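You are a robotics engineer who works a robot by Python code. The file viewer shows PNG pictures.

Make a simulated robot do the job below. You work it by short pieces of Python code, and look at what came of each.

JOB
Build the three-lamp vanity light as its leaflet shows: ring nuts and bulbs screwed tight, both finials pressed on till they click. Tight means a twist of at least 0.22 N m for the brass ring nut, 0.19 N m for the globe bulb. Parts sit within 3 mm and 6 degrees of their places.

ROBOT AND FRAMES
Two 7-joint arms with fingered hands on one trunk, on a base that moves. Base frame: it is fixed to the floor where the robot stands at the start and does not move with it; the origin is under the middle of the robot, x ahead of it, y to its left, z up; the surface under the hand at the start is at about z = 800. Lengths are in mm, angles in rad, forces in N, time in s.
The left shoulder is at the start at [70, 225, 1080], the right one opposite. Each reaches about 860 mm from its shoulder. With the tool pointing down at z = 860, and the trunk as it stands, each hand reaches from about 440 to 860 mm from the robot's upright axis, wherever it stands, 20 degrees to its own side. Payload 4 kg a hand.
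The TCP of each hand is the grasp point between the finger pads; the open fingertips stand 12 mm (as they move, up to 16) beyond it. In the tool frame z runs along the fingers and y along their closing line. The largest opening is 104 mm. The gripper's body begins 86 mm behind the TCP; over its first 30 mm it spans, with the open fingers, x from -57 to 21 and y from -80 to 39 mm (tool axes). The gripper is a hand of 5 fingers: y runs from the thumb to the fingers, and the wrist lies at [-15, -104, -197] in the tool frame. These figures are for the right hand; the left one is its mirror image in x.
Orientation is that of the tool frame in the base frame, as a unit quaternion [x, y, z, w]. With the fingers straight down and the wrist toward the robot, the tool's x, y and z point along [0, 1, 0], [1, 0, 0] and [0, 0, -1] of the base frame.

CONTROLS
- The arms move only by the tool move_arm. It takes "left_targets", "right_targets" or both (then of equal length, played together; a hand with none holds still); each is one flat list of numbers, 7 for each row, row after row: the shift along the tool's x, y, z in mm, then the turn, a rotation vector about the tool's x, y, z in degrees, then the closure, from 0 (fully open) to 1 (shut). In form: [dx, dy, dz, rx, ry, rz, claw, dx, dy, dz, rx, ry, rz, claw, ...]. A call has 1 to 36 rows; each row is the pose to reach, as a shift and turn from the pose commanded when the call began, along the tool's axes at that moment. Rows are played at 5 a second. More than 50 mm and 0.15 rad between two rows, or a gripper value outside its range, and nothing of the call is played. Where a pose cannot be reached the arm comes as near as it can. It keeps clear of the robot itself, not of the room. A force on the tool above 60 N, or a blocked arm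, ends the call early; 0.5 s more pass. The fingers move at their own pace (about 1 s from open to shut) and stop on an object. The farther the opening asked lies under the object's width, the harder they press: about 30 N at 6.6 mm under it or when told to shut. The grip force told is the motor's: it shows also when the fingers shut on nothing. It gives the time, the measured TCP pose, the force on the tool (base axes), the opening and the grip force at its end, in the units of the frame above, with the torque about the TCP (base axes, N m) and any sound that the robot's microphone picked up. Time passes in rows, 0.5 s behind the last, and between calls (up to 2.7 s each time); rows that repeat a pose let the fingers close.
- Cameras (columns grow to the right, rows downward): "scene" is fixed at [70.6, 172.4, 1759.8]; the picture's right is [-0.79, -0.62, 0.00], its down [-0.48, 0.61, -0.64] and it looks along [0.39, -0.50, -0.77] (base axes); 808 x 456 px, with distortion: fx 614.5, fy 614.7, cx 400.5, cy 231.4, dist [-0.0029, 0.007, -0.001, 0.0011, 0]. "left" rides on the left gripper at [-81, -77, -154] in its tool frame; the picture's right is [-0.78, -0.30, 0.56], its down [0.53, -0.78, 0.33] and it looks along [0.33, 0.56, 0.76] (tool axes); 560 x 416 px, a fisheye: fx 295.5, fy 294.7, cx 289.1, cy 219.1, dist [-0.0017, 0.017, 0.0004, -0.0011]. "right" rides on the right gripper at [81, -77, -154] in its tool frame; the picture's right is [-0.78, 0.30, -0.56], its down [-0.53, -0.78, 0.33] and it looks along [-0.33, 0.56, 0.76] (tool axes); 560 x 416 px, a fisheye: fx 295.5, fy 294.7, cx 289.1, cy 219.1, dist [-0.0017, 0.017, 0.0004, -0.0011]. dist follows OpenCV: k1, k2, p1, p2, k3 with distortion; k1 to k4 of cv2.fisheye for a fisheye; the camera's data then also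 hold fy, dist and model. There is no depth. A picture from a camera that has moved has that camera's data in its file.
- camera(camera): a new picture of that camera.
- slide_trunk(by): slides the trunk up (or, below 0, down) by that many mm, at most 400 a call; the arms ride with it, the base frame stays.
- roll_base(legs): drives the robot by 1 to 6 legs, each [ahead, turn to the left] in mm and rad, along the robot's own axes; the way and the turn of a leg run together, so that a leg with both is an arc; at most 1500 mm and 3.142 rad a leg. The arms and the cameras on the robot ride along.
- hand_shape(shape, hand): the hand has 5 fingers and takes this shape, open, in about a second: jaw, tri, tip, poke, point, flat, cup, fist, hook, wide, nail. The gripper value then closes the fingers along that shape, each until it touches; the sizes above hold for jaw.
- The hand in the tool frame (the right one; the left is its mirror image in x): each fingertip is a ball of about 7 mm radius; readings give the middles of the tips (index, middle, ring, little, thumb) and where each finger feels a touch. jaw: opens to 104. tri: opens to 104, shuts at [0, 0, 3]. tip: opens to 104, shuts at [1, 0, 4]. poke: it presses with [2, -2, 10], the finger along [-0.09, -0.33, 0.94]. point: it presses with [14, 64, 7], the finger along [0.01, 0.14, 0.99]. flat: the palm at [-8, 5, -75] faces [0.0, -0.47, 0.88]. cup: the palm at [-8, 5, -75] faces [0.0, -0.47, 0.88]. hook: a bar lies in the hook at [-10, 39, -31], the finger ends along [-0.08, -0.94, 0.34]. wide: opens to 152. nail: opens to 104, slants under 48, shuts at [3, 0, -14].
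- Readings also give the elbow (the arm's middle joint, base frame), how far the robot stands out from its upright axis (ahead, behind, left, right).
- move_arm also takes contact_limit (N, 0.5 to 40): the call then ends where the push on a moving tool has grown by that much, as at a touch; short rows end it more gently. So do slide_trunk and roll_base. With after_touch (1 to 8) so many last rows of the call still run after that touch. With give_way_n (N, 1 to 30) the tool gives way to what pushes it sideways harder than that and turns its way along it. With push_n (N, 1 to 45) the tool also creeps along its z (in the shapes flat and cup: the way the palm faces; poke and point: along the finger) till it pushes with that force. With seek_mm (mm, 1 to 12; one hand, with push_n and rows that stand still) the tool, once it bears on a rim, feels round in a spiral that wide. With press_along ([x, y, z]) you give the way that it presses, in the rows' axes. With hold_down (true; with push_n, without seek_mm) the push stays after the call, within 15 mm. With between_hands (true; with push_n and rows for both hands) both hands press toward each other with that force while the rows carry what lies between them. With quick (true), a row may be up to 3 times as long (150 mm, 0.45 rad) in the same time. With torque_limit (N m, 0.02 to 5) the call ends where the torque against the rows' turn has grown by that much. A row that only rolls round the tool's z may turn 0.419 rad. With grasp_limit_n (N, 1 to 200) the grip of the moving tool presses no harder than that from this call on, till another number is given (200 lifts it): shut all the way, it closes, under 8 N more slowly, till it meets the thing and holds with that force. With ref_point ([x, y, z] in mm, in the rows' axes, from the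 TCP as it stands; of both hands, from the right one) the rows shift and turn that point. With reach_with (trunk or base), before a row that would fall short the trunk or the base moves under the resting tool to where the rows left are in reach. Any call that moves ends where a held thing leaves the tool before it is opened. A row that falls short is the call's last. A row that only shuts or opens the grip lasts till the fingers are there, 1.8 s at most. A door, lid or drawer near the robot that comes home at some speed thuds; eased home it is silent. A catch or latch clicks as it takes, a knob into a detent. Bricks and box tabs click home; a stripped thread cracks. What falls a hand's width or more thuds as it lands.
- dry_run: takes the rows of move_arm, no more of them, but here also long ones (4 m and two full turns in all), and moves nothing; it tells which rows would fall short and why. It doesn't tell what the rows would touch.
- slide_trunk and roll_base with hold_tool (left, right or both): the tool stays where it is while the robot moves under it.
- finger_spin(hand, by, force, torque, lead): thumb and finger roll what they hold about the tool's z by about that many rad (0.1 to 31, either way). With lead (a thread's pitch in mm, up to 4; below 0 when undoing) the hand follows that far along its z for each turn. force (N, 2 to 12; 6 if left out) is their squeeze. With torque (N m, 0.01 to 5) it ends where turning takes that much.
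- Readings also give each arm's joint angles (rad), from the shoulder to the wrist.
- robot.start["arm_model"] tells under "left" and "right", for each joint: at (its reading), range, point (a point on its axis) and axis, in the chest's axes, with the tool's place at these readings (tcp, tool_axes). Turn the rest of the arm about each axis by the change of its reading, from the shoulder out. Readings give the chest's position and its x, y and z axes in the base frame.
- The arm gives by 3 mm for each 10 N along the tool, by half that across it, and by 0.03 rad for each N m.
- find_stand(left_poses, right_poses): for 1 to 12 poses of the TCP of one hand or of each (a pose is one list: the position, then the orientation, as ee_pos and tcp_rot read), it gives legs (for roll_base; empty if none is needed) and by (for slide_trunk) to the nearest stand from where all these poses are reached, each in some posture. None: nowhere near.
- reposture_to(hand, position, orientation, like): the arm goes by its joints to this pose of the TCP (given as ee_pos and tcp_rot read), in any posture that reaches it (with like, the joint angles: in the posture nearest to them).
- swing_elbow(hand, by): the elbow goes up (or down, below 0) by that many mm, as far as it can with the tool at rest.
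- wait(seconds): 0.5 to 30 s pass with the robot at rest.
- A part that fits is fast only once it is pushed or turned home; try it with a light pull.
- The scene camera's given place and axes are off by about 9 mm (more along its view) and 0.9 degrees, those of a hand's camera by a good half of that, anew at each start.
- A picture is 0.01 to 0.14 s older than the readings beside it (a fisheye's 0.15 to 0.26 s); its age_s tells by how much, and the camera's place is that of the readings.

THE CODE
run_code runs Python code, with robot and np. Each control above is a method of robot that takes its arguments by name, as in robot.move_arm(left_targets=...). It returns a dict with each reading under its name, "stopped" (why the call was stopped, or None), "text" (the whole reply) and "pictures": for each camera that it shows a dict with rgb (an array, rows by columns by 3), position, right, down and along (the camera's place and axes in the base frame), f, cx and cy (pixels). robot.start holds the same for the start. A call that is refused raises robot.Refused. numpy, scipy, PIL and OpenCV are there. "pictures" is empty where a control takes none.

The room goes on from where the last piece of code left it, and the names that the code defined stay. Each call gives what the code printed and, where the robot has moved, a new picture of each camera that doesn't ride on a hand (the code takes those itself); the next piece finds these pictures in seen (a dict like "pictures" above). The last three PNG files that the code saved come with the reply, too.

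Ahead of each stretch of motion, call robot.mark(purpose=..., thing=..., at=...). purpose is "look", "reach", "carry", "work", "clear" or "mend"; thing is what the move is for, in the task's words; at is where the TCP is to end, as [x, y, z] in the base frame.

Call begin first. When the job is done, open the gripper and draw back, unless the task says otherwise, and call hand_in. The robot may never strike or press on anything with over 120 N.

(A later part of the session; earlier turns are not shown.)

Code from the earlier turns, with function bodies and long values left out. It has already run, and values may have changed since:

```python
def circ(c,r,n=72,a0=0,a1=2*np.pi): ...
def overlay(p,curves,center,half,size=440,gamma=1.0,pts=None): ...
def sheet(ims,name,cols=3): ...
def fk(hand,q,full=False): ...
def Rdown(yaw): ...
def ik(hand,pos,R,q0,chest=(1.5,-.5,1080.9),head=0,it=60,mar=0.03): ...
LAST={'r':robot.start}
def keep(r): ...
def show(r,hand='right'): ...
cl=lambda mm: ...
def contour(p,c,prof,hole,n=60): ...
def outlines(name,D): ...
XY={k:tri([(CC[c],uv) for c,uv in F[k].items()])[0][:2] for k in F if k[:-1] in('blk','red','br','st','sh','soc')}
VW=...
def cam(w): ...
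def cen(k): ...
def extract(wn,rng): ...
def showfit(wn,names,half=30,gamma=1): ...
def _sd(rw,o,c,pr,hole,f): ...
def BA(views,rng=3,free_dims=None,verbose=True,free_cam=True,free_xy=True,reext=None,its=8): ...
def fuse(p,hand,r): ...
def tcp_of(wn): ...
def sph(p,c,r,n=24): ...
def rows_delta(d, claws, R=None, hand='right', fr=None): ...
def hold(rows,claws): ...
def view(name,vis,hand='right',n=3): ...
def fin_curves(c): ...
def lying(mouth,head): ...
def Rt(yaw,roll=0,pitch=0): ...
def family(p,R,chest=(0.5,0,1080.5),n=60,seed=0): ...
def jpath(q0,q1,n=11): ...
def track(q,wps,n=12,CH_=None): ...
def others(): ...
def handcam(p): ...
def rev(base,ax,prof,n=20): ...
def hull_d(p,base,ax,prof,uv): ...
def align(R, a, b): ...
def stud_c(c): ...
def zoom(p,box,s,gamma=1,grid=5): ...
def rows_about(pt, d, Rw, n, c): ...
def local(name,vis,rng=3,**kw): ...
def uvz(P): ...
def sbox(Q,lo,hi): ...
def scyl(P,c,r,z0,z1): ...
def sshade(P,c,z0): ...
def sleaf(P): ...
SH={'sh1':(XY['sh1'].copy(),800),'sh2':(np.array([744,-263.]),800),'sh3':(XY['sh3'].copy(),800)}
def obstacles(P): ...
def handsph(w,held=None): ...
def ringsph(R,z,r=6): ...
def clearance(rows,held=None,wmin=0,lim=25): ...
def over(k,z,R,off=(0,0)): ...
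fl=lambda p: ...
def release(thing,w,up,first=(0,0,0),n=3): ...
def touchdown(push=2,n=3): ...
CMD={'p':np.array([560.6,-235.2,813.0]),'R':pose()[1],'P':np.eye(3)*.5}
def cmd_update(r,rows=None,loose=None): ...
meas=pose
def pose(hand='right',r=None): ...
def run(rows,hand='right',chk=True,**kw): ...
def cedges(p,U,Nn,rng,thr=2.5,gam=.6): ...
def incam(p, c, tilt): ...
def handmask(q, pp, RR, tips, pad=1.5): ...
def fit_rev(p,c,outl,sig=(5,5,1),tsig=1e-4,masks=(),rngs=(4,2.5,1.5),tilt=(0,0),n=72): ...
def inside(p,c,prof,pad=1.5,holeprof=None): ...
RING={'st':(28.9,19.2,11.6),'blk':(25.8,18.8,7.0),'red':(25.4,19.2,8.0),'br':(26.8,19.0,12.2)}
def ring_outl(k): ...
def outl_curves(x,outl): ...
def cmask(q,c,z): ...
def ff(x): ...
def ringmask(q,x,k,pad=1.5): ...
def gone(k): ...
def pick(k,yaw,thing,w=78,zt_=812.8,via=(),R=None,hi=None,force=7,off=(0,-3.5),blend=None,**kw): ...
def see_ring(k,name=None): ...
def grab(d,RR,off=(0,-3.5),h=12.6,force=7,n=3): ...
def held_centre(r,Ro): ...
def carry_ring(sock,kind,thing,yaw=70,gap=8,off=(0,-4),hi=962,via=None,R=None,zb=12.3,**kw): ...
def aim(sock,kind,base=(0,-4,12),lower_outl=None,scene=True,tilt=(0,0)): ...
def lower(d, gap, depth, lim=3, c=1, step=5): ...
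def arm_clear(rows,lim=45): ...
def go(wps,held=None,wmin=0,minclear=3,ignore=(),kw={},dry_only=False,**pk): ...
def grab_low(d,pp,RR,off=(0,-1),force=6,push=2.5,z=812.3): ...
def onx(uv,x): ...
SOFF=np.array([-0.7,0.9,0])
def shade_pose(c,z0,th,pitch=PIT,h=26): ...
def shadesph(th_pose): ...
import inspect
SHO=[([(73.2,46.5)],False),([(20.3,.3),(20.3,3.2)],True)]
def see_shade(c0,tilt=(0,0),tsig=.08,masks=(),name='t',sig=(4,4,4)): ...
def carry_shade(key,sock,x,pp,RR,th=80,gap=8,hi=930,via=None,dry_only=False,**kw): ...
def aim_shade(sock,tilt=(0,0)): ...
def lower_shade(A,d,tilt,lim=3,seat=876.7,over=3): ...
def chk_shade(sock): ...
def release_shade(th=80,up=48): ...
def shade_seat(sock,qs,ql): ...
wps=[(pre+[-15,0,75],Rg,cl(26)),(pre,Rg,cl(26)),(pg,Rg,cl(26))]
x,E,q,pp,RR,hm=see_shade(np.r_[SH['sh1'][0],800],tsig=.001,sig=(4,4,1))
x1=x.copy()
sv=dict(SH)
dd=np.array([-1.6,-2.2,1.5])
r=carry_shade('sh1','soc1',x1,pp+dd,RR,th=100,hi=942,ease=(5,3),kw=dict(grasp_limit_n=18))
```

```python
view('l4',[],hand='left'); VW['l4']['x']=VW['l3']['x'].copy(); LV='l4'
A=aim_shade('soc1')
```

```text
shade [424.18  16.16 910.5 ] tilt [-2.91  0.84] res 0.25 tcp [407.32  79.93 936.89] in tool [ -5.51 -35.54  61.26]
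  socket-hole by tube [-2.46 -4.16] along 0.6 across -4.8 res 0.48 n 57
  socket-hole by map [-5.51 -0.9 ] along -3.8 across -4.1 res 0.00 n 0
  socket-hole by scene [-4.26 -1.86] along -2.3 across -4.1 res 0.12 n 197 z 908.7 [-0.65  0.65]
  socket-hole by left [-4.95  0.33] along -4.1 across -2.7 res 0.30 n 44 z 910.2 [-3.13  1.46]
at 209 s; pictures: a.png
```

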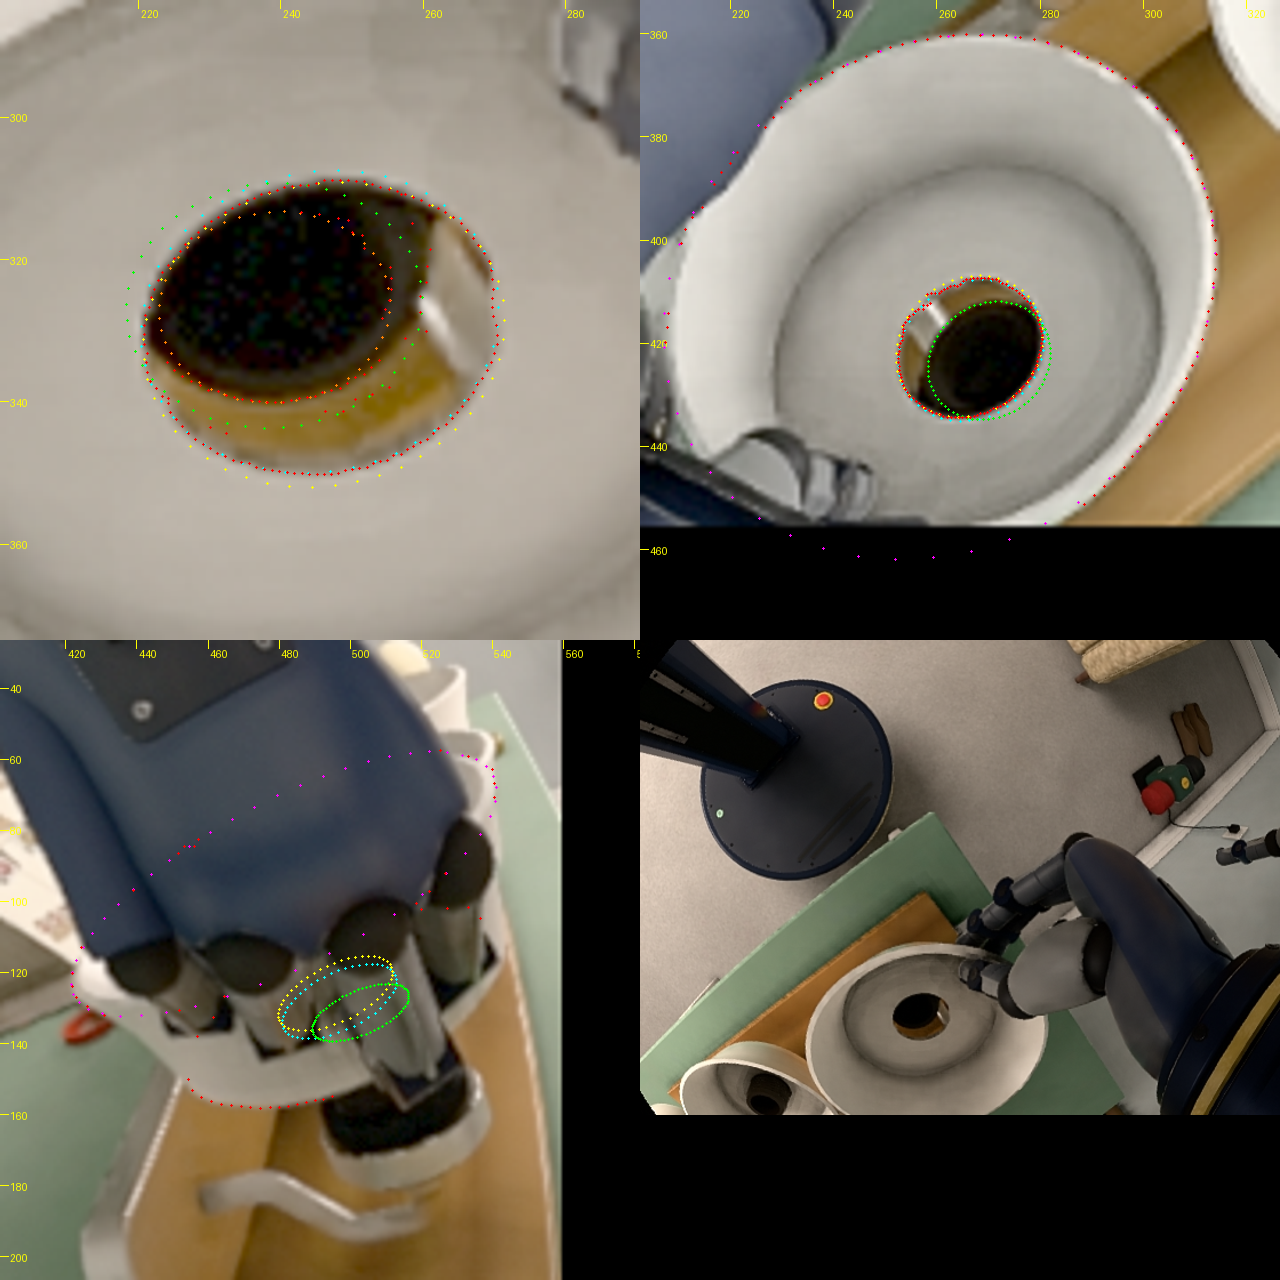

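```python
A['x'][2]=910
r=lower_shade(A,(-4.8,-1.5),(-1.8,.8),over=0.5)
```

```text
TCP z expected at seat 906.6919701173352
t 211.7 stopped: None | pos [401.3  76.8 905.5] yaw 99.6 z [ 0.12 -0.58 -0.8 ] | F [0.1, 1.0, -1.1] T [0.1, 0.08, 0.0] | open 0.4 grip 18.1
    right_fingertips: [[8.9, 3.2, 2.9], [-7.8, 3.2, 3.4], [-26.1, -4.0, -65.4], [-36.9, -6.3, -70.2], [0.6, -11.0, 2.6]]
    right_touch: [[7.5, -1.0, 4.6], [-4.7, -0.1, 8.0], -, -, [1.3, -6.2, 1.3]]
    right joints allow a turn about the tool's z of: [1.396, -1.396]
at 212 s; pictures: scene
```

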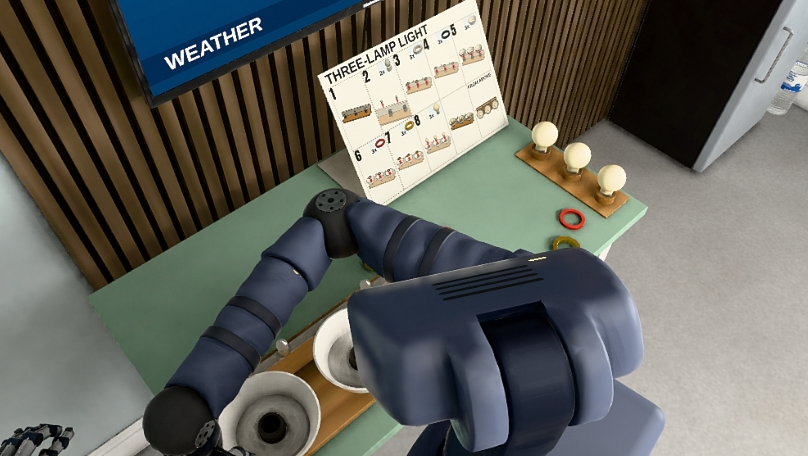

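```python
x=chk_shade('soc1')
```

```text
shade [417.63  13.03 879.16] tilt [-0.67 -0.89] res 0.11 tcp [401.54  77.16 905.96] in tool [ -4.23 -36.99  60.86]
scene [418.35  12.11 877.27] [-3.17 -0.71] 0.13571977865346868
at 212 s; pictures: a.png
```

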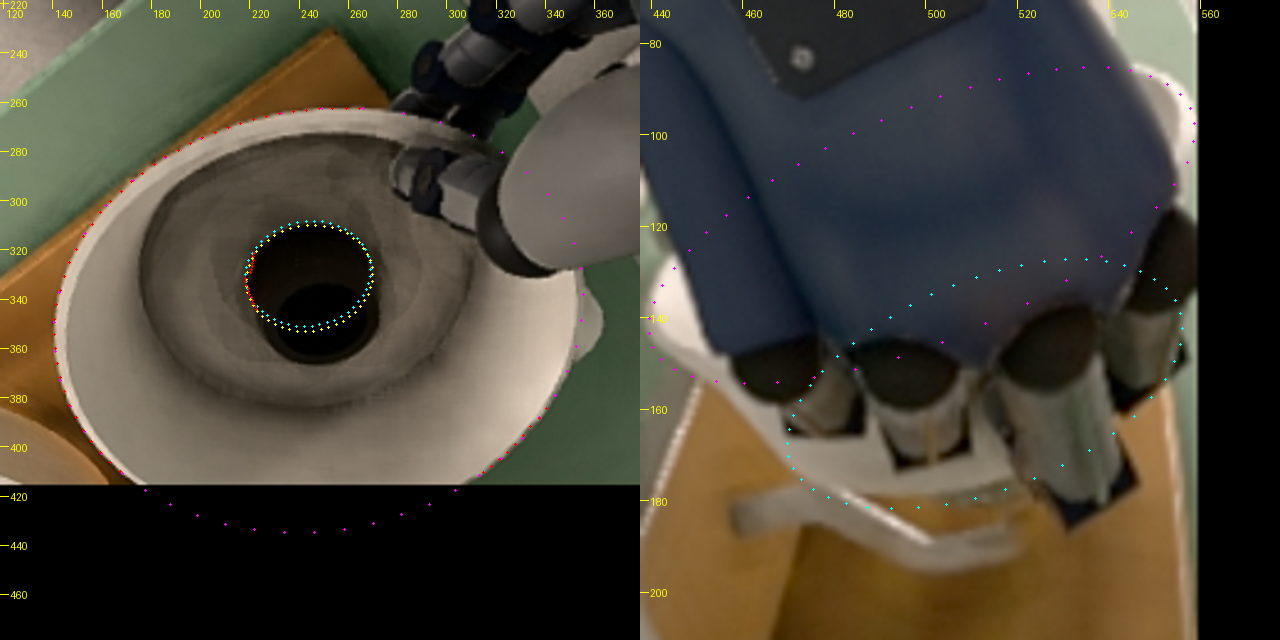

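```python
SH['sh1']=(np.array([418.6,12.6]),877)
r=release_shade(th=100,up=72)
q0=np.array(r['right_joint angles'])
def sweep(q,p,y0,y1,CH_,step=6):
    q=np.array(q,float); out=[]
    for y in np.arange(y0,y1+np.sign(y1-y0)*.01,np.sign(y1-y0)*step):
        q,ok=ik('right',p,Rdown(y),q,CH_,it=12)
        pts_=fk('right',q,True)[2]+CH_
        if not ok: break
        out.append((y,q.copy(),pts_[3],pts_[5]))
    return out
qs_=np.array([0.9,1.2,-1.0,2.1,1.9,-1.0,-0.8])
for bx,bz in ((60,1177),(0,1177),(-80,1177),(0,1260),(-80,1260)):
    CH_=np.array([bx,0,bz],float); print('base',bx,bz)
    for s in ('soc1','soc2','soc3'):
        for z in (895,945):
            p=np.r_[XY[s],z]; q,ok=ik('right',p,Rdown(70),qs_,CH_)
            a=sweep(q,p,70,250,CH_); b=sweep(q,p,70,-150,CH_)
            if not a or not b: print(s,z,'none'); continue
            print(' ',s,z,'yaw',a[-1][0],'..',b[-1][0],'elbow low',min(o[2][2] for o in a+b).round(),a[-1][1],b[-1][1])
```

```text
{'soc1': (np.float64(23.6), 1, [0.0, -19.0, 3.0]), 'sh1': (np.float64(5.6), 1, [0.0, -19.0, 3.0])}
t 213.8 stopped: None | pos [397.2 101.7 973.6] yaw 99.3 z [ 0.12 -0.58 -0.8 ] | F [0.5, 0.8, 0.8] T [-0.02, -0.02, 0.01] | open 26.6 grip 0.0
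    right_fingertips: [[8.6, 19.6, 4.7], [-8.2, 19.9, 4.1], [-25.2, -6.9, -55.5], [-35.8, -9.0, -62.1], [-0.5, -20.4, 3.3]]
    right joints allow a turn about the tool's z of: [1.396, -1.222]
base 60 1177
  soc1 895 yaw 250.0 .. -50.0 elbow low 972.0 [ 1.49 -0.05 -1.75  1.62  1.78 -1.98 -2.64] [ 1.54 -0.03 -1.83  1.98  1.29 -1.98  2.9 ]
  soc1 945 yaw 250.0 .. -56.0 elbow low 1032.0 [ 1.63 -0.05 -1.73  1.65  1.92 -1.98 -2.63] [ 1.69 -0.05 -1.77  1.97  1.5  -1.98  2.97]
  soc2 895 yaw 250.0 .. 64.0 elbow low 1067.0 [ 1.49  0.47 -1.78  2.14  1.68 -1.98 -2.63] [ 0.84  1.26 -1.16  2.48  1.16 -0.91  0.08]
soc2 945 none
  soc3 895 yaw 250.0 .. 40.0 elbow low 1097.0 [ 1.86  1.   -2.25  2.4   1.45 -1.8  -2.97] [ 0.42  1.98 -1.05  2.45  1.42 -0.26 -0.1 ]
  soc3 945 yaw 244.0 .. 46.0 elbow low 1115.0 [ 1.84  1.08 -2.01  2.41  1.63 -1.98 -2.94] [ 0.62  2.05 -1.03  2.46  1.95 -0.46 -0.57]
base 0 1177
  soc1 895 yaw 250.0 .. -68.0 elbow low 987.0 [ 1.53 -0.07 -1.79  1.42  1.74 -1.98 -2.85] [ 1.54 -0.03 -1.8   1.7   1.37 -1.98  2.92]
  soc1 945 yaw 250.0 .. -98.0 elbow low 1043.0 [ 1.67 -0.07 -1.8   1.45  1.88 -1.98 -2.86] [ 2.21 -0.36 -2.37  1.52  2.39 -1.44  2.97]
  soc2 895 yaw 250.0 .. 22.0 elbow low 1059.0 [ 1.53  0.45 -1.8   1.94  1.63 -1.98 -2.83] [ 0.81  1.05 -1.13  2.48  0.64 -1.32  0.97]
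  soc2 945 yaw 250.0 .. 34.0 elbow low 1085.0 [ 1.69  0.45 -1.81  1.97  1.78 -1.98 -2.84] [ 1.    1.12 -1.1   2.48  0.96 -1.23  0.74]
  soc3 895 yaw 232.0 .. 10.0 elbow low 1087.0 [ 1.53  1.   -1.81  2.09  1.55 -1.98 -2.92] [ 0.72  1.73 -1.16  2.48  0.72 -0.75  0.98]
  soc3 945 yaw 232.0 .. 22.0 elbow low 1104.0 [ 1.79  0.99 -1.95  2.12  1.7  -1.98 -2.93] [ 0.72  1.84 -0.98  2.45  1.21 -0.66  0.49]
base -80 1177
  soc1 895 yaw 232.0 .. -92.0 elbow low 1010.0 [ 1.54 -0.17 -1.85  0.92  1.82 -1.97 -2.96] [ 1.54 -0.11 -1.8   1.22  1.48 -1.98  2.92]
  soc1 945 yaw 232.0 .. -116.0 elbow low 1060.0 [ 1.69 -0.17 -1.92  0.96  1.99 -1.97 -2.97] [ 1.98 -0.36 -2.46  1.05  2.45 -1.68  2.97]
  soc2 895 yaw 238.0 .. -92.0 elbow low 1015.0 [ 1.54  0.38 -1.79  1.56  1.66 -1.98 -2.95] [ 1.55  0.41 -1.8   1.77  1.39 -1.98  2.96]
  soc2 945 yaw 238.0 .. -110.0 elbow low 1061.0 [ 1.7   0.38 -1.85  1.59  1.8  -1.98 -2.96] [ 2.16  0.07 -2.5   1.67  2.18 -1.43  2.97]
  soc3 895 yaw 220.0 .. -110.0 elbow low 1064.0 [ 1.53  0.85 -1.78  1.7   1.62 -1.98 -2.97] [ 1.53  0.88 -1.79  1.9   1.34 -1.98  2.94]
  soc3 945 yaw 220.0 .. -110.0 elbow low 1093.0 [ 1.75  0.84 -1.92  1.73  1.76 -1.98 -2.97] [ 1.76  0.88 -1.92  1.93  1.49 -1.98  2.94]
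base 0 1260
  soc1 895 yaw 250.0 .. -50.0 elbow low 948.0 [ 1.31 -0.08 -1.78  1.31  1.5  -1.96 -2.9 ] [ 0.15 -0.34 -0.74  1.74 -0.88 -1.98  1.26]
  soc1 945 yaw 250.0 .. -68.0 elbow low 1038.0 [ 1.43 -0.07 -1.78  1.38  1.64 -1.98 -2.87] [ 1.45 -0.03 -1.82  1.67  1.28 -1.98  2.91]
  soc2 895 yaw 250.0 .. -74.0 elbow low 1012.0 [ 1.27  0.44 -1.76  1.84  1.38 -1.98 -2.88] [ 1.29  0.47 -1.85  2.06  1.03 -1.98  2.95]
  soc2 945 yaw 250.0 .. -68.0 elbow low 1054.0 [ 1.43  0.45 -1.79  1.91  1.54 -1.98 -2.84] [ 1.44  0.49 -1.86  2.17  1.13 -1.98  2.9 ]
  soc3 895 yaw 238.0 .. -98.0 elbow low 1118.0 [ 1.54  0.89 -2.1   2.02  1.4  -1.72 -2.97] [ 1.1   1.   -1.62  2.16  0.96 -1.98  2.92]
  soc3 945 yaw 232.0 .. -2.0 elbow low 1160.0 [ 1.37  0.99 -1.72  2.05  1.45 -1.98 -2.93] [ 0.68  1.62 -1.25  2.48  0.45 -0.93  1.32]
base -80 1260
  soc1 895 yaw 226.0 .. -98.0 elbow low 1023.0 [ 1.29 -0.21 -1.68  0.73  1.53 -1.97 -2.96] [ 1.28 -0.15 -1.71  1.04  1.24 -1.98  2.93]
  soc1 945 yaw 232.0 .. -98.0 elbow low 1065.0 [ 1.44 -0.17 -1.78  0.88  1.69 -1.98 -2.97] [ 1.44 -0.13 -1.78  1.12  1.43 -1.98  2.97]
  soc2 895 yaw 232.0 .. -92.0 elbow low 1023.0 [ 1.28  0.36 -1.66  1.42  1.45 -1.98 -2.93] [ 1.28  0.4  -1.72  1.67  1.13 -1.98  2.91]
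  soc2 945 yaw 238.0 .. -92.0 elbow low 1066.0 [ 1.44  0.38 -1.75  1.53  1.57 -1.98 -2.96] [ 1.44  0.41 -1.77  1.74  1.29 -1.98  2.95]
  soc3 895 yaw 214.0 .. -116.0 elbow low 1082.0 [ 1.18  0.81 -1.52  1.56  1.42 -1.98 -2.94] [ 1.17  0.84 -1.57  1.76  1.15 -1.98  2.97]
  soc3 945 yaw 214.0 .. -110.0 elbow low 1122.0 [ 1.38  0.84 -1.66  1.63  1.57 -1.98 -2.9 ] [ 1.39  0.88 -1.71  1.87  1.24 -1.98  2.93]
at 214 s; pictures: scene
```

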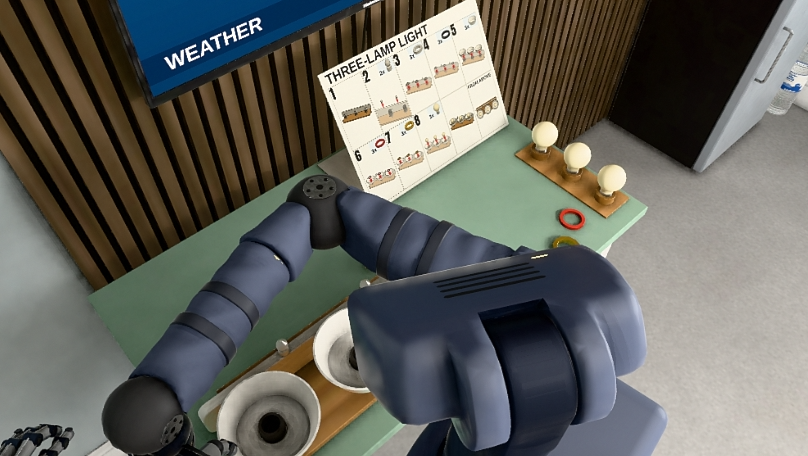

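```python
robot.mark(purpose='reach',thing='red ring',at=fl(np.r_[XY['red1'],812.8]))
r=keep(robot.roll_base(legs=[[-60,0]])); cmd_update(r); CMD['p']=meas('right',r)[0]; show(r); print(r['robot x, y, heading'],r['chest position'],r['chest axes'])
CH=np.array(r['chest position'])
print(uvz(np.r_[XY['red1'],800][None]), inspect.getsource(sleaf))
def pick_wps(k,yaw,w=70,zt_=812.8,off=(0,-1),hi=965,via=()):
    R=Rdown(yaw); tgt=np.r_[XY[k],zt_]-np.r_[(R@np.array([off[0],off[1],0]))[:2],0]
    return list(via)+[(np.r_[tgt[:2],hi],R,cl(w)),(tgt+[0,0,4],R,cl(w))],tgt
for yaw in (0,20,40,55,70):
    wps,tgt=pick_wps('red1',yaw); print(yaw); go(wps,blend=[60,0],dry_only=True)
```

```text
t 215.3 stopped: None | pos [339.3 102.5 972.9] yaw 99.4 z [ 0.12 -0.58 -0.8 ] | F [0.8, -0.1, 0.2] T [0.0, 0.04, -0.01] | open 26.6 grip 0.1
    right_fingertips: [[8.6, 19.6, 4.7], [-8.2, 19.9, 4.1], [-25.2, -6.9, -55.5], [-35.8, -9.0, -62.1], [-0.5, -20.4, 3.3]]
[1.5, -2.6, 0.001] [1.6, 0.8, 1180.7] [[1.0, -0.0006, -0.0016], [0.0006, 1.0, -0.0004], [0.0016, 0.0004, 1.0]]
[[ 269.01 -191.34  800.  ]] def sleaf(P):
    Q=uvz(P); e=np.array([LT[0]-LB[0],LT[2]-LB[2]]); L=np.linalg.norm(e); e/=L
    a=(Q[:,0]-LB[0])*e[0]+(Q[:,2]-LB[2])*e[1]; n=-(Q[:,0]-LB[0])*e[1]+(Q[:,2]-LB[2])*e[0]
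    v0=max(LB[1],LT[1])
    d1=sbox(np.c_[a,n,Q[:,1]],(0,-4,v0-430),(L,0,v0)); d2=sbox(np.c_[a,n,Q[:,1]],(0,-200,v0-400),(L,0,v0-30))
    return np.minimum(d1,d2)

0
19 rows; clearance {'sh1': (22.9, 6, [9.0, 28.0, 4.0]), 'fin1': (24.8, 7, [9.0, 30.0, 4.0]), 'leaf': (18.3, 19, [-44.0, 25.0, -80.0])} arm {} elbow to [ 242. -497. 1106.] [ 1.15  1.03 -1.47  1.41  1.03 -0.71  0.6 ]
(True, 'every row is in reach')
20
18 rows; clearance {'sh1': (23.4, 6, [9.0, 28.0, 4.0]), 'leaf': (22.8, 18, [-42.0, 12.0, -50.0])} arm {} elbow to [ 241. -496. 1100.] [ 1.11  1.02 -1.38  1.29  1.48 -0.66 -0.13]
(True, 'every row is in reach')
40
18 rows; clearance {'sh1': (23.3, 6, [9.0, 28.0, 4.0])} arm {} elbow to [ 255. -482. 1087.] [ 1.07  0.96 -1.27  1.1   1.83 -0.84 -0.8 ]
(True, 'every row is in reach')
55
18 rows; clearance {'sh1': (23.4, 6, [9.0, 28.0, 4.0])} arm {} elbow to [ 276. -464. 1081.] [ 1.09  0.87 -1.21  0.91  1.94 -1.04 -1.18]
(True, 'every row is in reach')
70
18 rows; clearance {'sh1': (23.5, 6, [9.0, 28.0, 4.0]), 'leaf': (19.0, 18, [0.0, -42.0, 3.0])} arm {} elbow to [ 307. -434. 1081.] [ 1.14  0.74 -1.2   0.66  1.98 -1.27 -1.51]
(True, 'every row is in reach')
at 215 s; pictures: scene
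```

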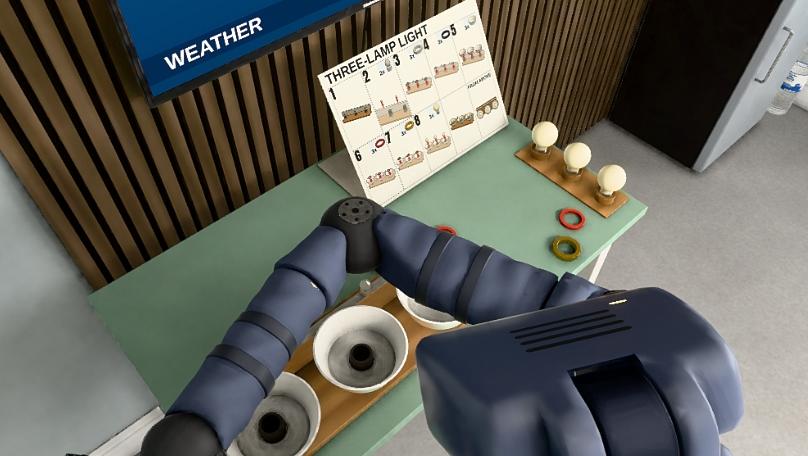

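```python
r=pick('red1',50,'red ring',w=70,off=(0,-1),hi=965,blend=[70,0])
```

```text
18 rows; clearance {'sh1': (23.3, 6, [9.0, 28.0, 4.0])} arm {} elbow to [ 268. -471. 1083.] [ 1.08  0.9  -1.23  0.98  1.92 -0.97 -1.06]
t 219.4 stopped: None | pos [ 625.3 -384.8  818.3] yaw 50.1 z [ 0. -0. -1.] | F [-0.7, -0.6, -1.2] T [-0.01, -0.01, -0.02] | open 68.6 grip 0.0
    right_fingertips: [[8.6, 42.0, 3.7], [-8.6, 41.9, 4.9], [-25.2, -6.9, -55.5], [-35.8, -9.0, -62.1], [0.2, -42.9, 2.8]]
    right joints allow a turn about the tool's z of: [3.142, -0.524]
   q [1.077, 0.902, -1.222, 0.988, 1.906, -0.969, -1.051] elbow [268.3, -473.2, 1079.9]
at 219 s; pictures: scene
```

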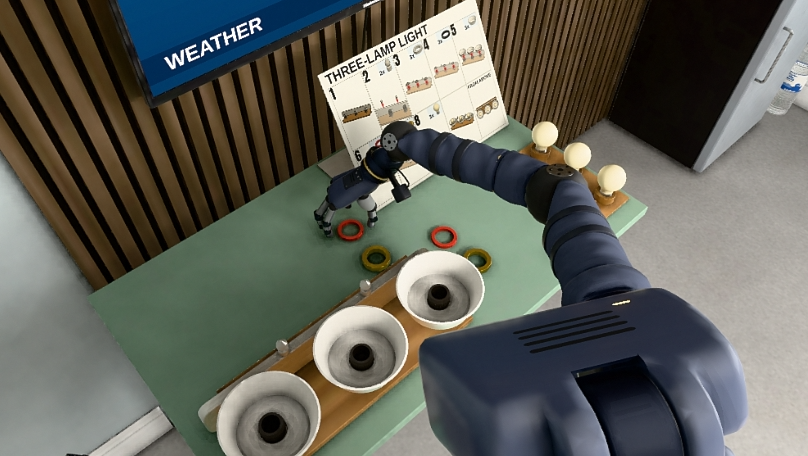

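```python
d,pp,RR=see_ring('red1')
```

```text
ring at [ 625.68 -386.12  800.68] map [ 626.21 -387.18] in tool [-0.93 -1.14 17.6 ] res 0.34 tcp [ 625.64 -384.59  818.27]
at 219 s; pictures: a.png
```

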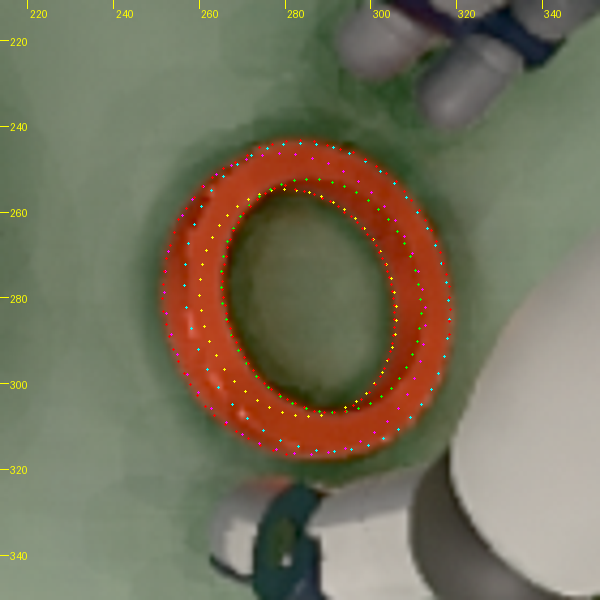

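```python
r=grab_low(d,pp,RR)
```

```text
t 220.1 stopped: None | pos [ 626.7 -387.4  813.7] yaw 50.1 z [ 0. -0. -1.] | F [0.4, 0.4, 0.7] T [0.01, 0.01, 0.01] | open 68.6 grip 0.0
    right_fingertips: [[8.6, 42.0, 3.7], [-8.6, 41.9, 4.9], [-25.2, -6.9, -55.5], [-35.8, -9.0, -62.1], [0.2, -42.9, 2.8]]
    right joints allow a turn about the tool's z of: [3.142, -0.524]
t 222.5 stopped: None | pos [ 626.8 -387.4  813.4] yaw 50.1 z [ 0.  0. -1.] | F [1.8, -0.5, 3.2] T [0.09, -0.02, -0.03] | open 45.7 grip 5.6
    right_fingertips: [[9.2, 30.5, 4.2], [-9.1, 29.8, 4.2], [-24.7, -7.2, -61.3], [-36.1, -7.2, -68.1], [0.6, -30.4, 2.6]]
    right_touch: [[9.9, 28.4, 8.1], [-7.2, 23.8, 4.1], -, -, [0.8, -24.6, 3.1]]
    right joints allow a turn about the tool's z of: [3.142, -0.524]
at 223 s; pictures: scene
```

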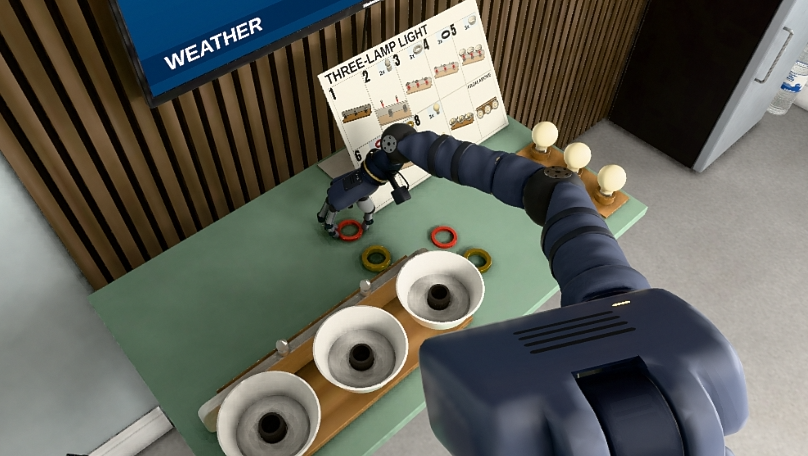

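```python
r=carry_ring('soc1','red','red ring',yaw=55,off=(0,-1),zb=11.3,hi=966)
```

```text
18 rows; clearance {'soc1': (6.2, 18, [-17.0, -10.0, 7.0]), 'sh1': (20.6, 18, [9.0, 43.0, -20.0])} arm {} elbow to [ 346. -387. 1101.] [ 1.28  0.58 -1.47  2.15  0.95 -1.12  0.66]
t 226.6 stopped: None | pos [418.1  17.5 922.2] yaw 55.0 z [ 0.  0. -1.] | F [0.1, 1.2, -0.6] T [-0.05, -0.03, 0.02] | open 45.2 grip 6.0
    right_fingertips: [[9.2, 30.5, 4.2], [-9.1, 29.8, 4.2], [-25.3, -5.5, -64.8], [-36.9, -6.2, -71.6], [0.6, -30.4, 2.6]]
    right_touch: [[7.3, 25.0, 3.9], [-7.8, 25.4, 4.0], -, -, [1.2, -24.4, 3.8]]
    right joints allow a turn about the tool's z of: [2.269, -3.491]
   q [1.262, 0.571, -1.459, 2.15, 0.939, -1.129, 0.661] elbow [345.7, -387.0, 1096.9]
at 227 s; pictures: scene
```

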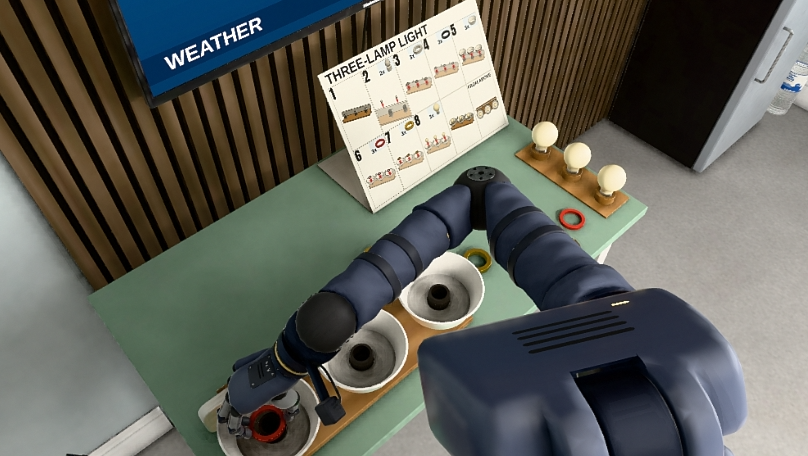

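```python
view('l5',[],hand='left'); VW['l5']['x']=VW['l3']['x'].copy(); LV='l5'
A=aim('soc1','red',base=(0,-1,11),lower_outl=881)
```

```text
tcp [418.02  17.81 922.07] ring [417.05  18.42 912.25] tilt [-0.3  -0.33] res 0.15 in tool [ 1.15 -0.1   9.82]
  socket-ring by tube [-0.14 -3.41] along -0.6 across -3.4 res 0.26 n 37
  socket-ring by hole [-0.67 -3.67] along -1.2 across -3.5 res 0.10 n 38
  socket-ring by map [ 1.62 -3.15] along 1.1 across -3.4 res 0.00 n 0
  socket-ring by scene [ 0.33 -4.87] along -0.4 across -4.9 res 0.22 n 120
at 227 s; pictures: a.png
```

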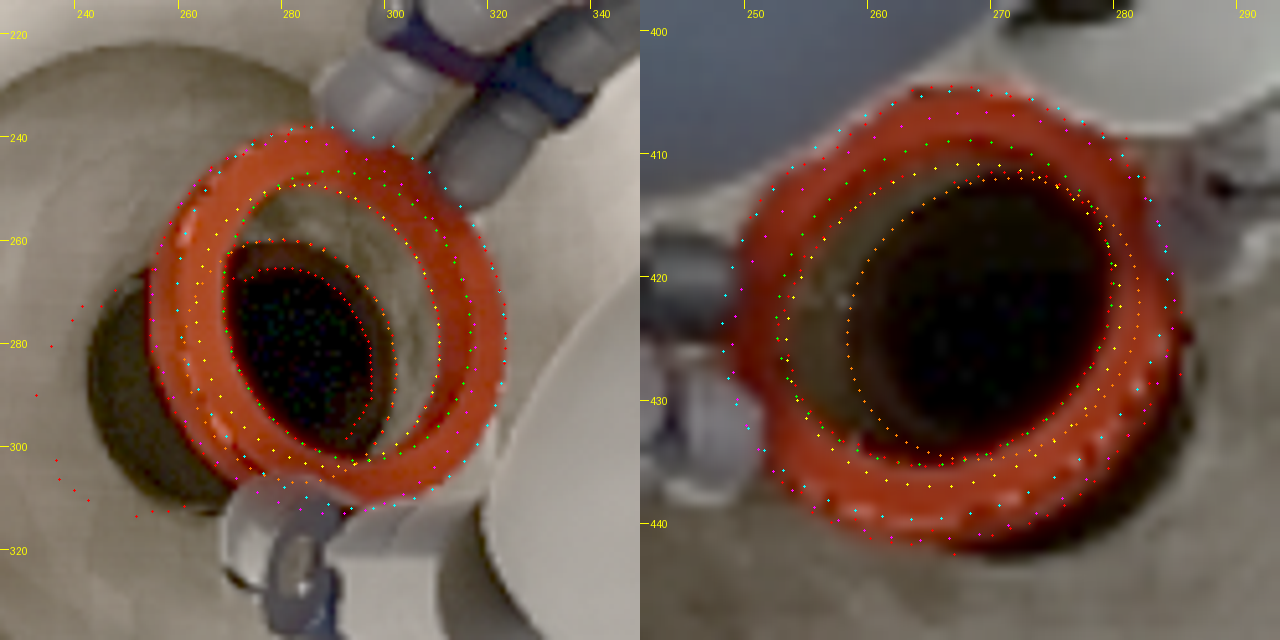

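```python
robot.mark(purpose='carry',thing='red ring',at=fl(np.r_[XY['soc1'],892.5]))
r=lower((0,-3.8),7.8,31,lim=3)
```

```text
t 229.5 stopped: stopped in row 11 (right hand): the force on the tool changed by as much as was asked; the commanded pose now lies on the row's line, as far along as the tool got | pos [420.2  13.9 894.2] yaw 55.1 z [ 0.  0. -1.] | F [0.3, 0.1, 0.8] T [-0.03, -0.02, 0.0] | open 44.9 grip 6.5
    right_fingertips: [[9.5, 28.3, 4.3], [-8.3, 29.1, 3.4], [-24.6, -3.7, -66.0], [-36.9, -6.2, -71.6], [0.6, -30.4, 2.6]]
    right_touch: [[7.8, 24.7, 4.0], [-8.3, 23.9, 4.4], -, -, [1.0, -24.8, 4.0]]
    right joints allow a turn about the tool's z of: [2.269, -3.491]
    stopped in row 11 (right hand): the force on the tool changed by as much as was asked; the commanded pose now lies on the row's line, as far along as the tool got
at 229 s; pictures: scene
```

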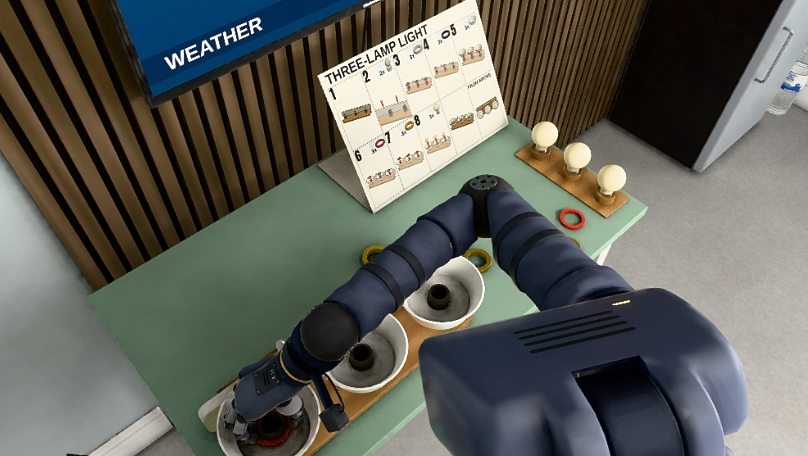

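```python
gone('red1')
print(clearance(np.array([[0,0,0,0,0,0,cl(58)],[0,0,-66,0,0,0,cl(58)]])))
r=release('red ring',58,68,first=(0,0,0.5))
for yaw in (55,70):
    wps,tgt=pick_wps('red2',yaw); print(yaw); go(wps,blend=[60,0],dry_only=True)
```

```text
{'soc1': (np.float64(9.8), 1, [9.0, 36.0, 4.0]), 'sh1': (np.float64(1.1), 1, [0.0, -36.0, 3.0])}
t 231.6 stopped: None | pos [419.6  13.7 963.8] yaw 55.0 z [-0.  0. -1.] | F [-0.3, -0.3, -0.1] T [0.0, -0.01, -0.06] | open 56.8 grip 0.1
    right_fingertips: [[9.2, 35.7, 4.0], [-8.7, 35.6, 3.9], [-25.0, -6.8, -55.2], [-36.3, -9.5, -62.5], [0.0, -37.0, 3.4]]
    right joints allow a turn about the tool's z of: [2.269, -3.491]
55
17 rows; clearance {} arm {} elbow to [ 140. -544. 1140.] [ 0.99  1.38 -1.41  1.32  2.28 -0.92 -1.41]
(True, 'every row is in reach')
70
17 rows; clearance {} arm {} elbow to [ 163. -537. 1126.] [ 0.99  1.3  -1.35  1.18  2.26 -1.15 -1.63]
(True, 'every row is in reach')
at 232 s; pictures: scene
```

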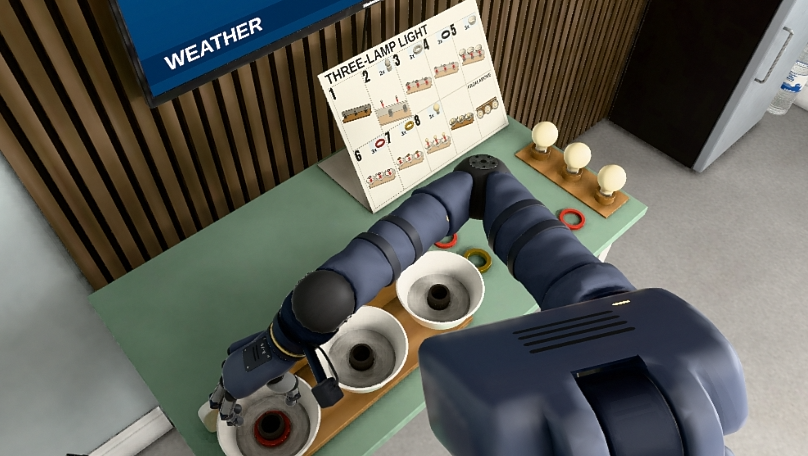

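```python
def chk_ring(sock,kind,z):
    view('t',[]); q=cam('t'); pp,RR=tcp_of('t'); del VW['t']; hm=handmask(q,pp,RR,LAST['r']['right_fingertips'])
    s0=np.r_[XY[sock],0]+SOFF; Ro,Ri,h=RING[kind]
    mk=inside(q,s0,[(18.5,904.4),(18.5,z+h)],pad=1.5)
    ol=[([(Ro,.7),(Ro,h-.7)],False)]
    xh,Eh,mh=fit_rev(q,s0,[([(13.3,904.4)],False)],sig=(2,2,.01),masks=[hm],rngs=(2.5,1.5))
    x,E,m_=fit_rev(q,xh[:3]+[0,0,z],ol,sig=(.4,.4,5),tsig=.03,masks=[hm,mk],rngs=(5,3,2,1.5)); print('socket',xh[:2]-s0[:2],'ring',x[:3],np.degrees(x[3:]),'res %.2f'%m_,len(E))
    qs,ql=others()
    x_,E_,m_=fit_rev(qs,np.r_[XY[sock],z],ol,sig=(.3,.3,5),tsig=.02,masks=[handmask(qs,pp-SOFF,RR,LAST['r']['right_fingertips']),inside(qs,np.r_[XY[sock],0],[(18.5,904.4),(18.5,z+h)],pad=1)],rngs=(2.5,1.5)); print('scene',x_[:3],np.degrees(x_[3:]),'res %.2f'%m_,len(E_))
    sheet([overlay(q,outl_curves(x,ol)+[circ(xh[:3]+[0,0,904.4],13.3)],x[:3],55,600,gamma=.6,pts=np.vstack([E,Eh])),overlay(qs,outl_curves(x_,ol),x_[:3],30,600,gamma=.7,pts=E_)],'a.png',2)
    return x
x=chk_ring('soc1','red',881)
```

```text
socket [ 0.82 -0.17] ring [418.87  14.97 882.62] [ 0.36 -2.24] res 0.62 50
scene [419.33  14.48 878.82] [-0.2  -0.31] res 0.27 53
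at 232 s; pictures: a.png
```

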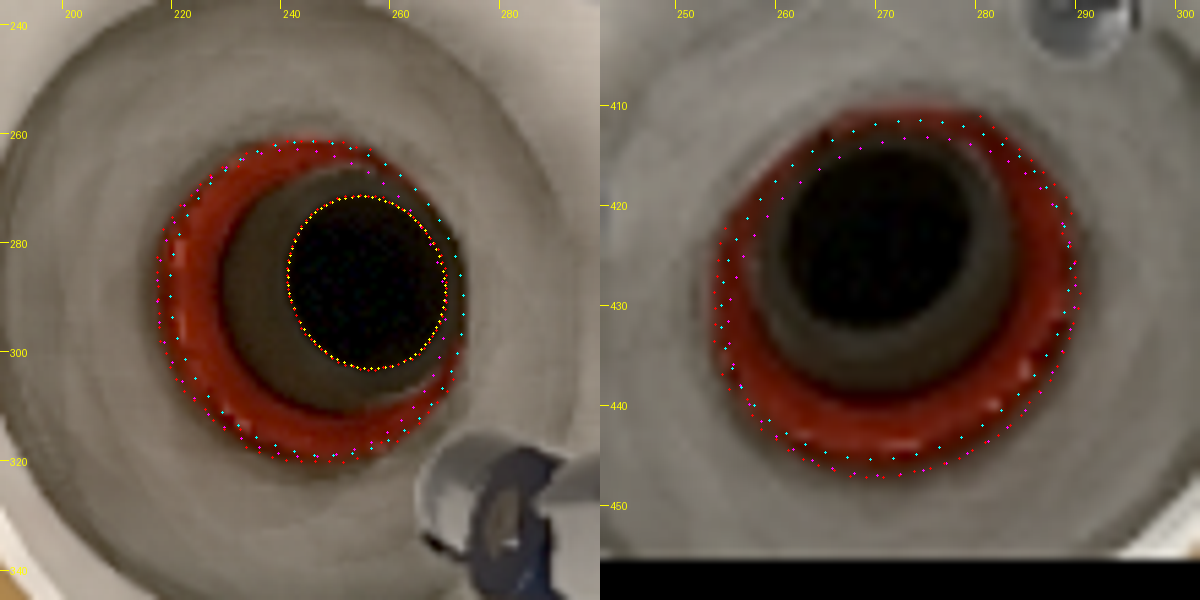

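```python
r=pick('red2',62,'red ring',w=70,off=(0,-1),hi=965,blend=[75,0])
```

```text
17 rows; clearance {} arm {} elbow to [ 150. -541. 1134.] [ 0.99  1.34 -1.38  1.25  2.28 -1.03 -1.52]
t 235.5 stopped: None | pos [ 467.2 -490.8  814. ] yaw 61.8 z [-0.01 -0.   -1.  ] | F [0.2, -0.5, -0.2] T [-0.03, 0.0, 0.03] | open 69.2 grip 0.1
    right_fingertips: [[9.0, 40.7, 4.4], [-9.8, 41.7, 3.9], [-25.0, -6.8, -55.2], [-36.3, -9.5, -62.5], [0.1, -42.9, 3.4]]
    right joints allow a turn about the tool's z of: [0.698, -1.92]
   q [0.972, 1.344, -1.358, 1.26, 2.264, -1.025, -1.503] elbow [148.6, -541.6, 1132.8]
at 235 s; pictures: scene
```

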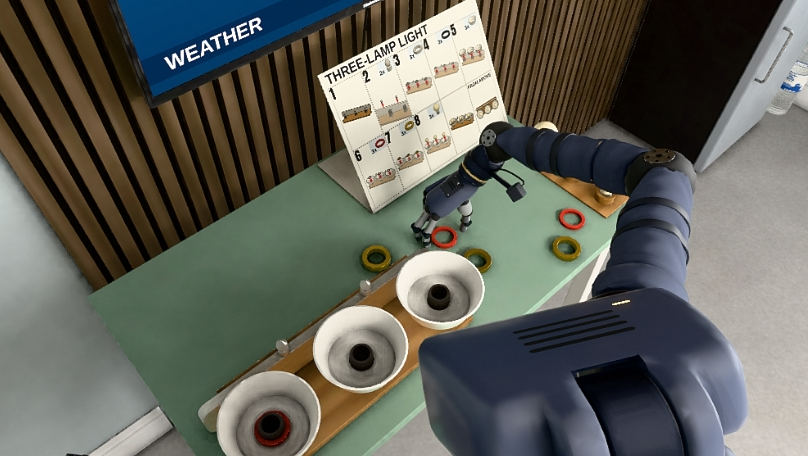

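```python
d,pp,RR=see_ring('red2')
assert np.hypot(*(RR.T@d)[:2])<5
r=grab_low(d,pp,RR)
```

```text
ring at [ 466.84 -490.78  800.1 ] map [ 468.01 -491.9 ] in tool [ 0.18 -0.42 14.25] res 0.19 tcp [ 467.27 -490.47  814.35]
t 236.2 stopped: None | pos [ 466.8 -491.6  813.1] yaw 61.8 z [-0.01 -0.   -1.  ] | F [-0.6, -0.7, 0.0] T [-0.02, 0.01, -0.02] | open 69.2 grip 0.1
    right_fingertips: [[9.0, 40.7, 4.4], [-9.8, 41.7, 3.9], [-25.0, -6.8, -55.2], [-36.3, -9.5, -62.5], [0.1, -42.9, 3.4]]
    right joints allow a turn about the tool's z of: [0.698, -1.92]
t 239.0 stopped: None | pos [ 469.1 -491.1  811.2] yaw 61.8 z [-0. -0. -1.] | F [-0.6, -0.4, 1.6] T [-0.07, -0.03, 0.03] | open 44.8 grip 6.2
    right_fingertips: [[8.7, 27.5, 3.8], [-8.5, 28.3, 4.7], [-25.0, -6.6, -63.8], [-36.2, -6.9, -70.1], [0.3, -34.0, 2.8]]
    right_touch: [[6.8, 23.2, 3.6], [-9.9, 24.7, 6.4], -, -, [-0.9, -26.8, 3.8]]
    right joints allow a turn about the tool's z of: [0.698, -1.92]
at 239 s; pictures: scene, a.png
```

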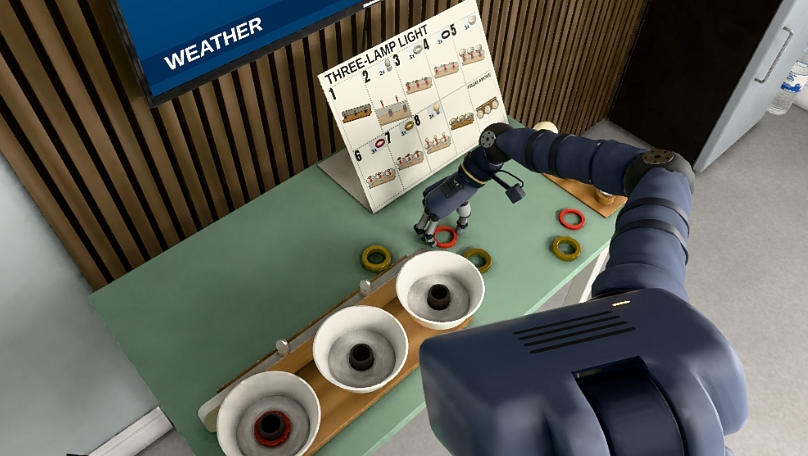

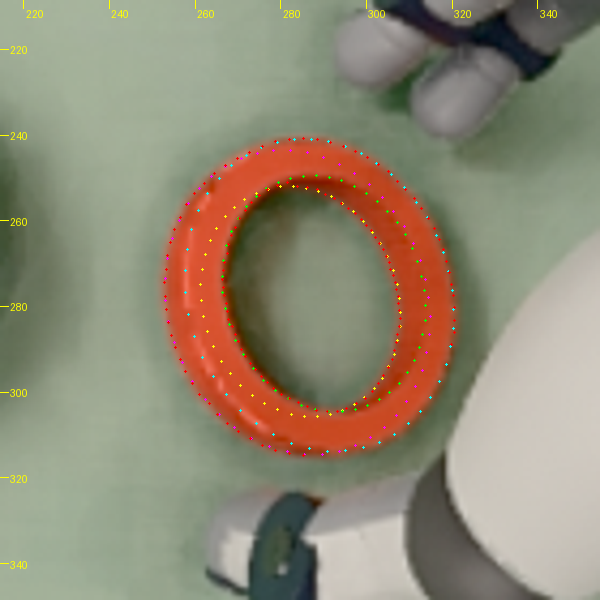

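```python
r=carry_ring('soc2','red','red ring',yaw=70,off=(0,-2),zb=10.5,hi=966)
```

```text
16 rows; clearance {'soc2': (5.4, 16, [-17.0, -10.0, 7.0]), 'sh2': (19.4, 16, [9.0, 43.0, -20.0])} arm {} elbow to [ 208. -520. 1129.] [ 1.18  1.17 -1.36  2.27  1.46 -0.92 -0.17]
t 242.7 stopped: None | pos [ 390.  -152.7  922.3] yaw 70.3 z [ 0. -0. -1.] | F [0.7, -0.3, 0.4] T [0.0, -0.03, 0.0] | open 44.1 grip 6.4
    right_fingertips: [[8.3, 27.3, 3.9], [-8.5, 28.3, 4.7], [-24.3, -3.5, -65.2], [-36.6, -4.5, -70.8], [0.9, -31.6, 3.0]]
    right_touch: [[7.1, 23.3, 4.0], [-8.0, 22.5, 4.2], -, -, [0.8, -26.7, 5.0]]
    right joints allow a turn about the tool's z of: [0.698, -3.316]
   q [1.152, 1.166, -1.333, 2.274, 1.452, -0.92, -0.173] elbow [207.7, -521.7, 1130.5]
at 243 s; pictures: scene
```

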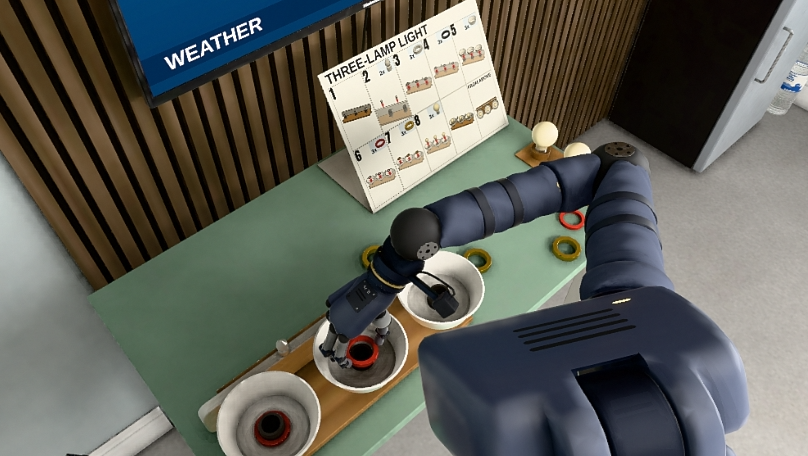

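```python
A=aim('soc2','red',base=(0,-2,10.5),lower_outl=881)
```

```text
tcp [ 389.94 -151.78  922.21] ring [ 388.   -153.92  912.69] tilt [1.78 1.34] res 0.21 in tool [ 1.12 -2.68  9.52]
  socket-ring by tube [ 3.66 -0.15] along 3.3 across -1.6 res 0.22 n 41
  socket-ring by hole [ 3.47 -0.08] along 3.2 across -1.5 res 0.15 n 44
  socket-ring by map [2.49 1.18] along 2.8 across 0.1 res 0.00 n 0
  socket-ring by scene [ 2.86 -1.34] along 2.1 across -2.4 res 0.23 n 108
at 243 s; pictures: a.png
```

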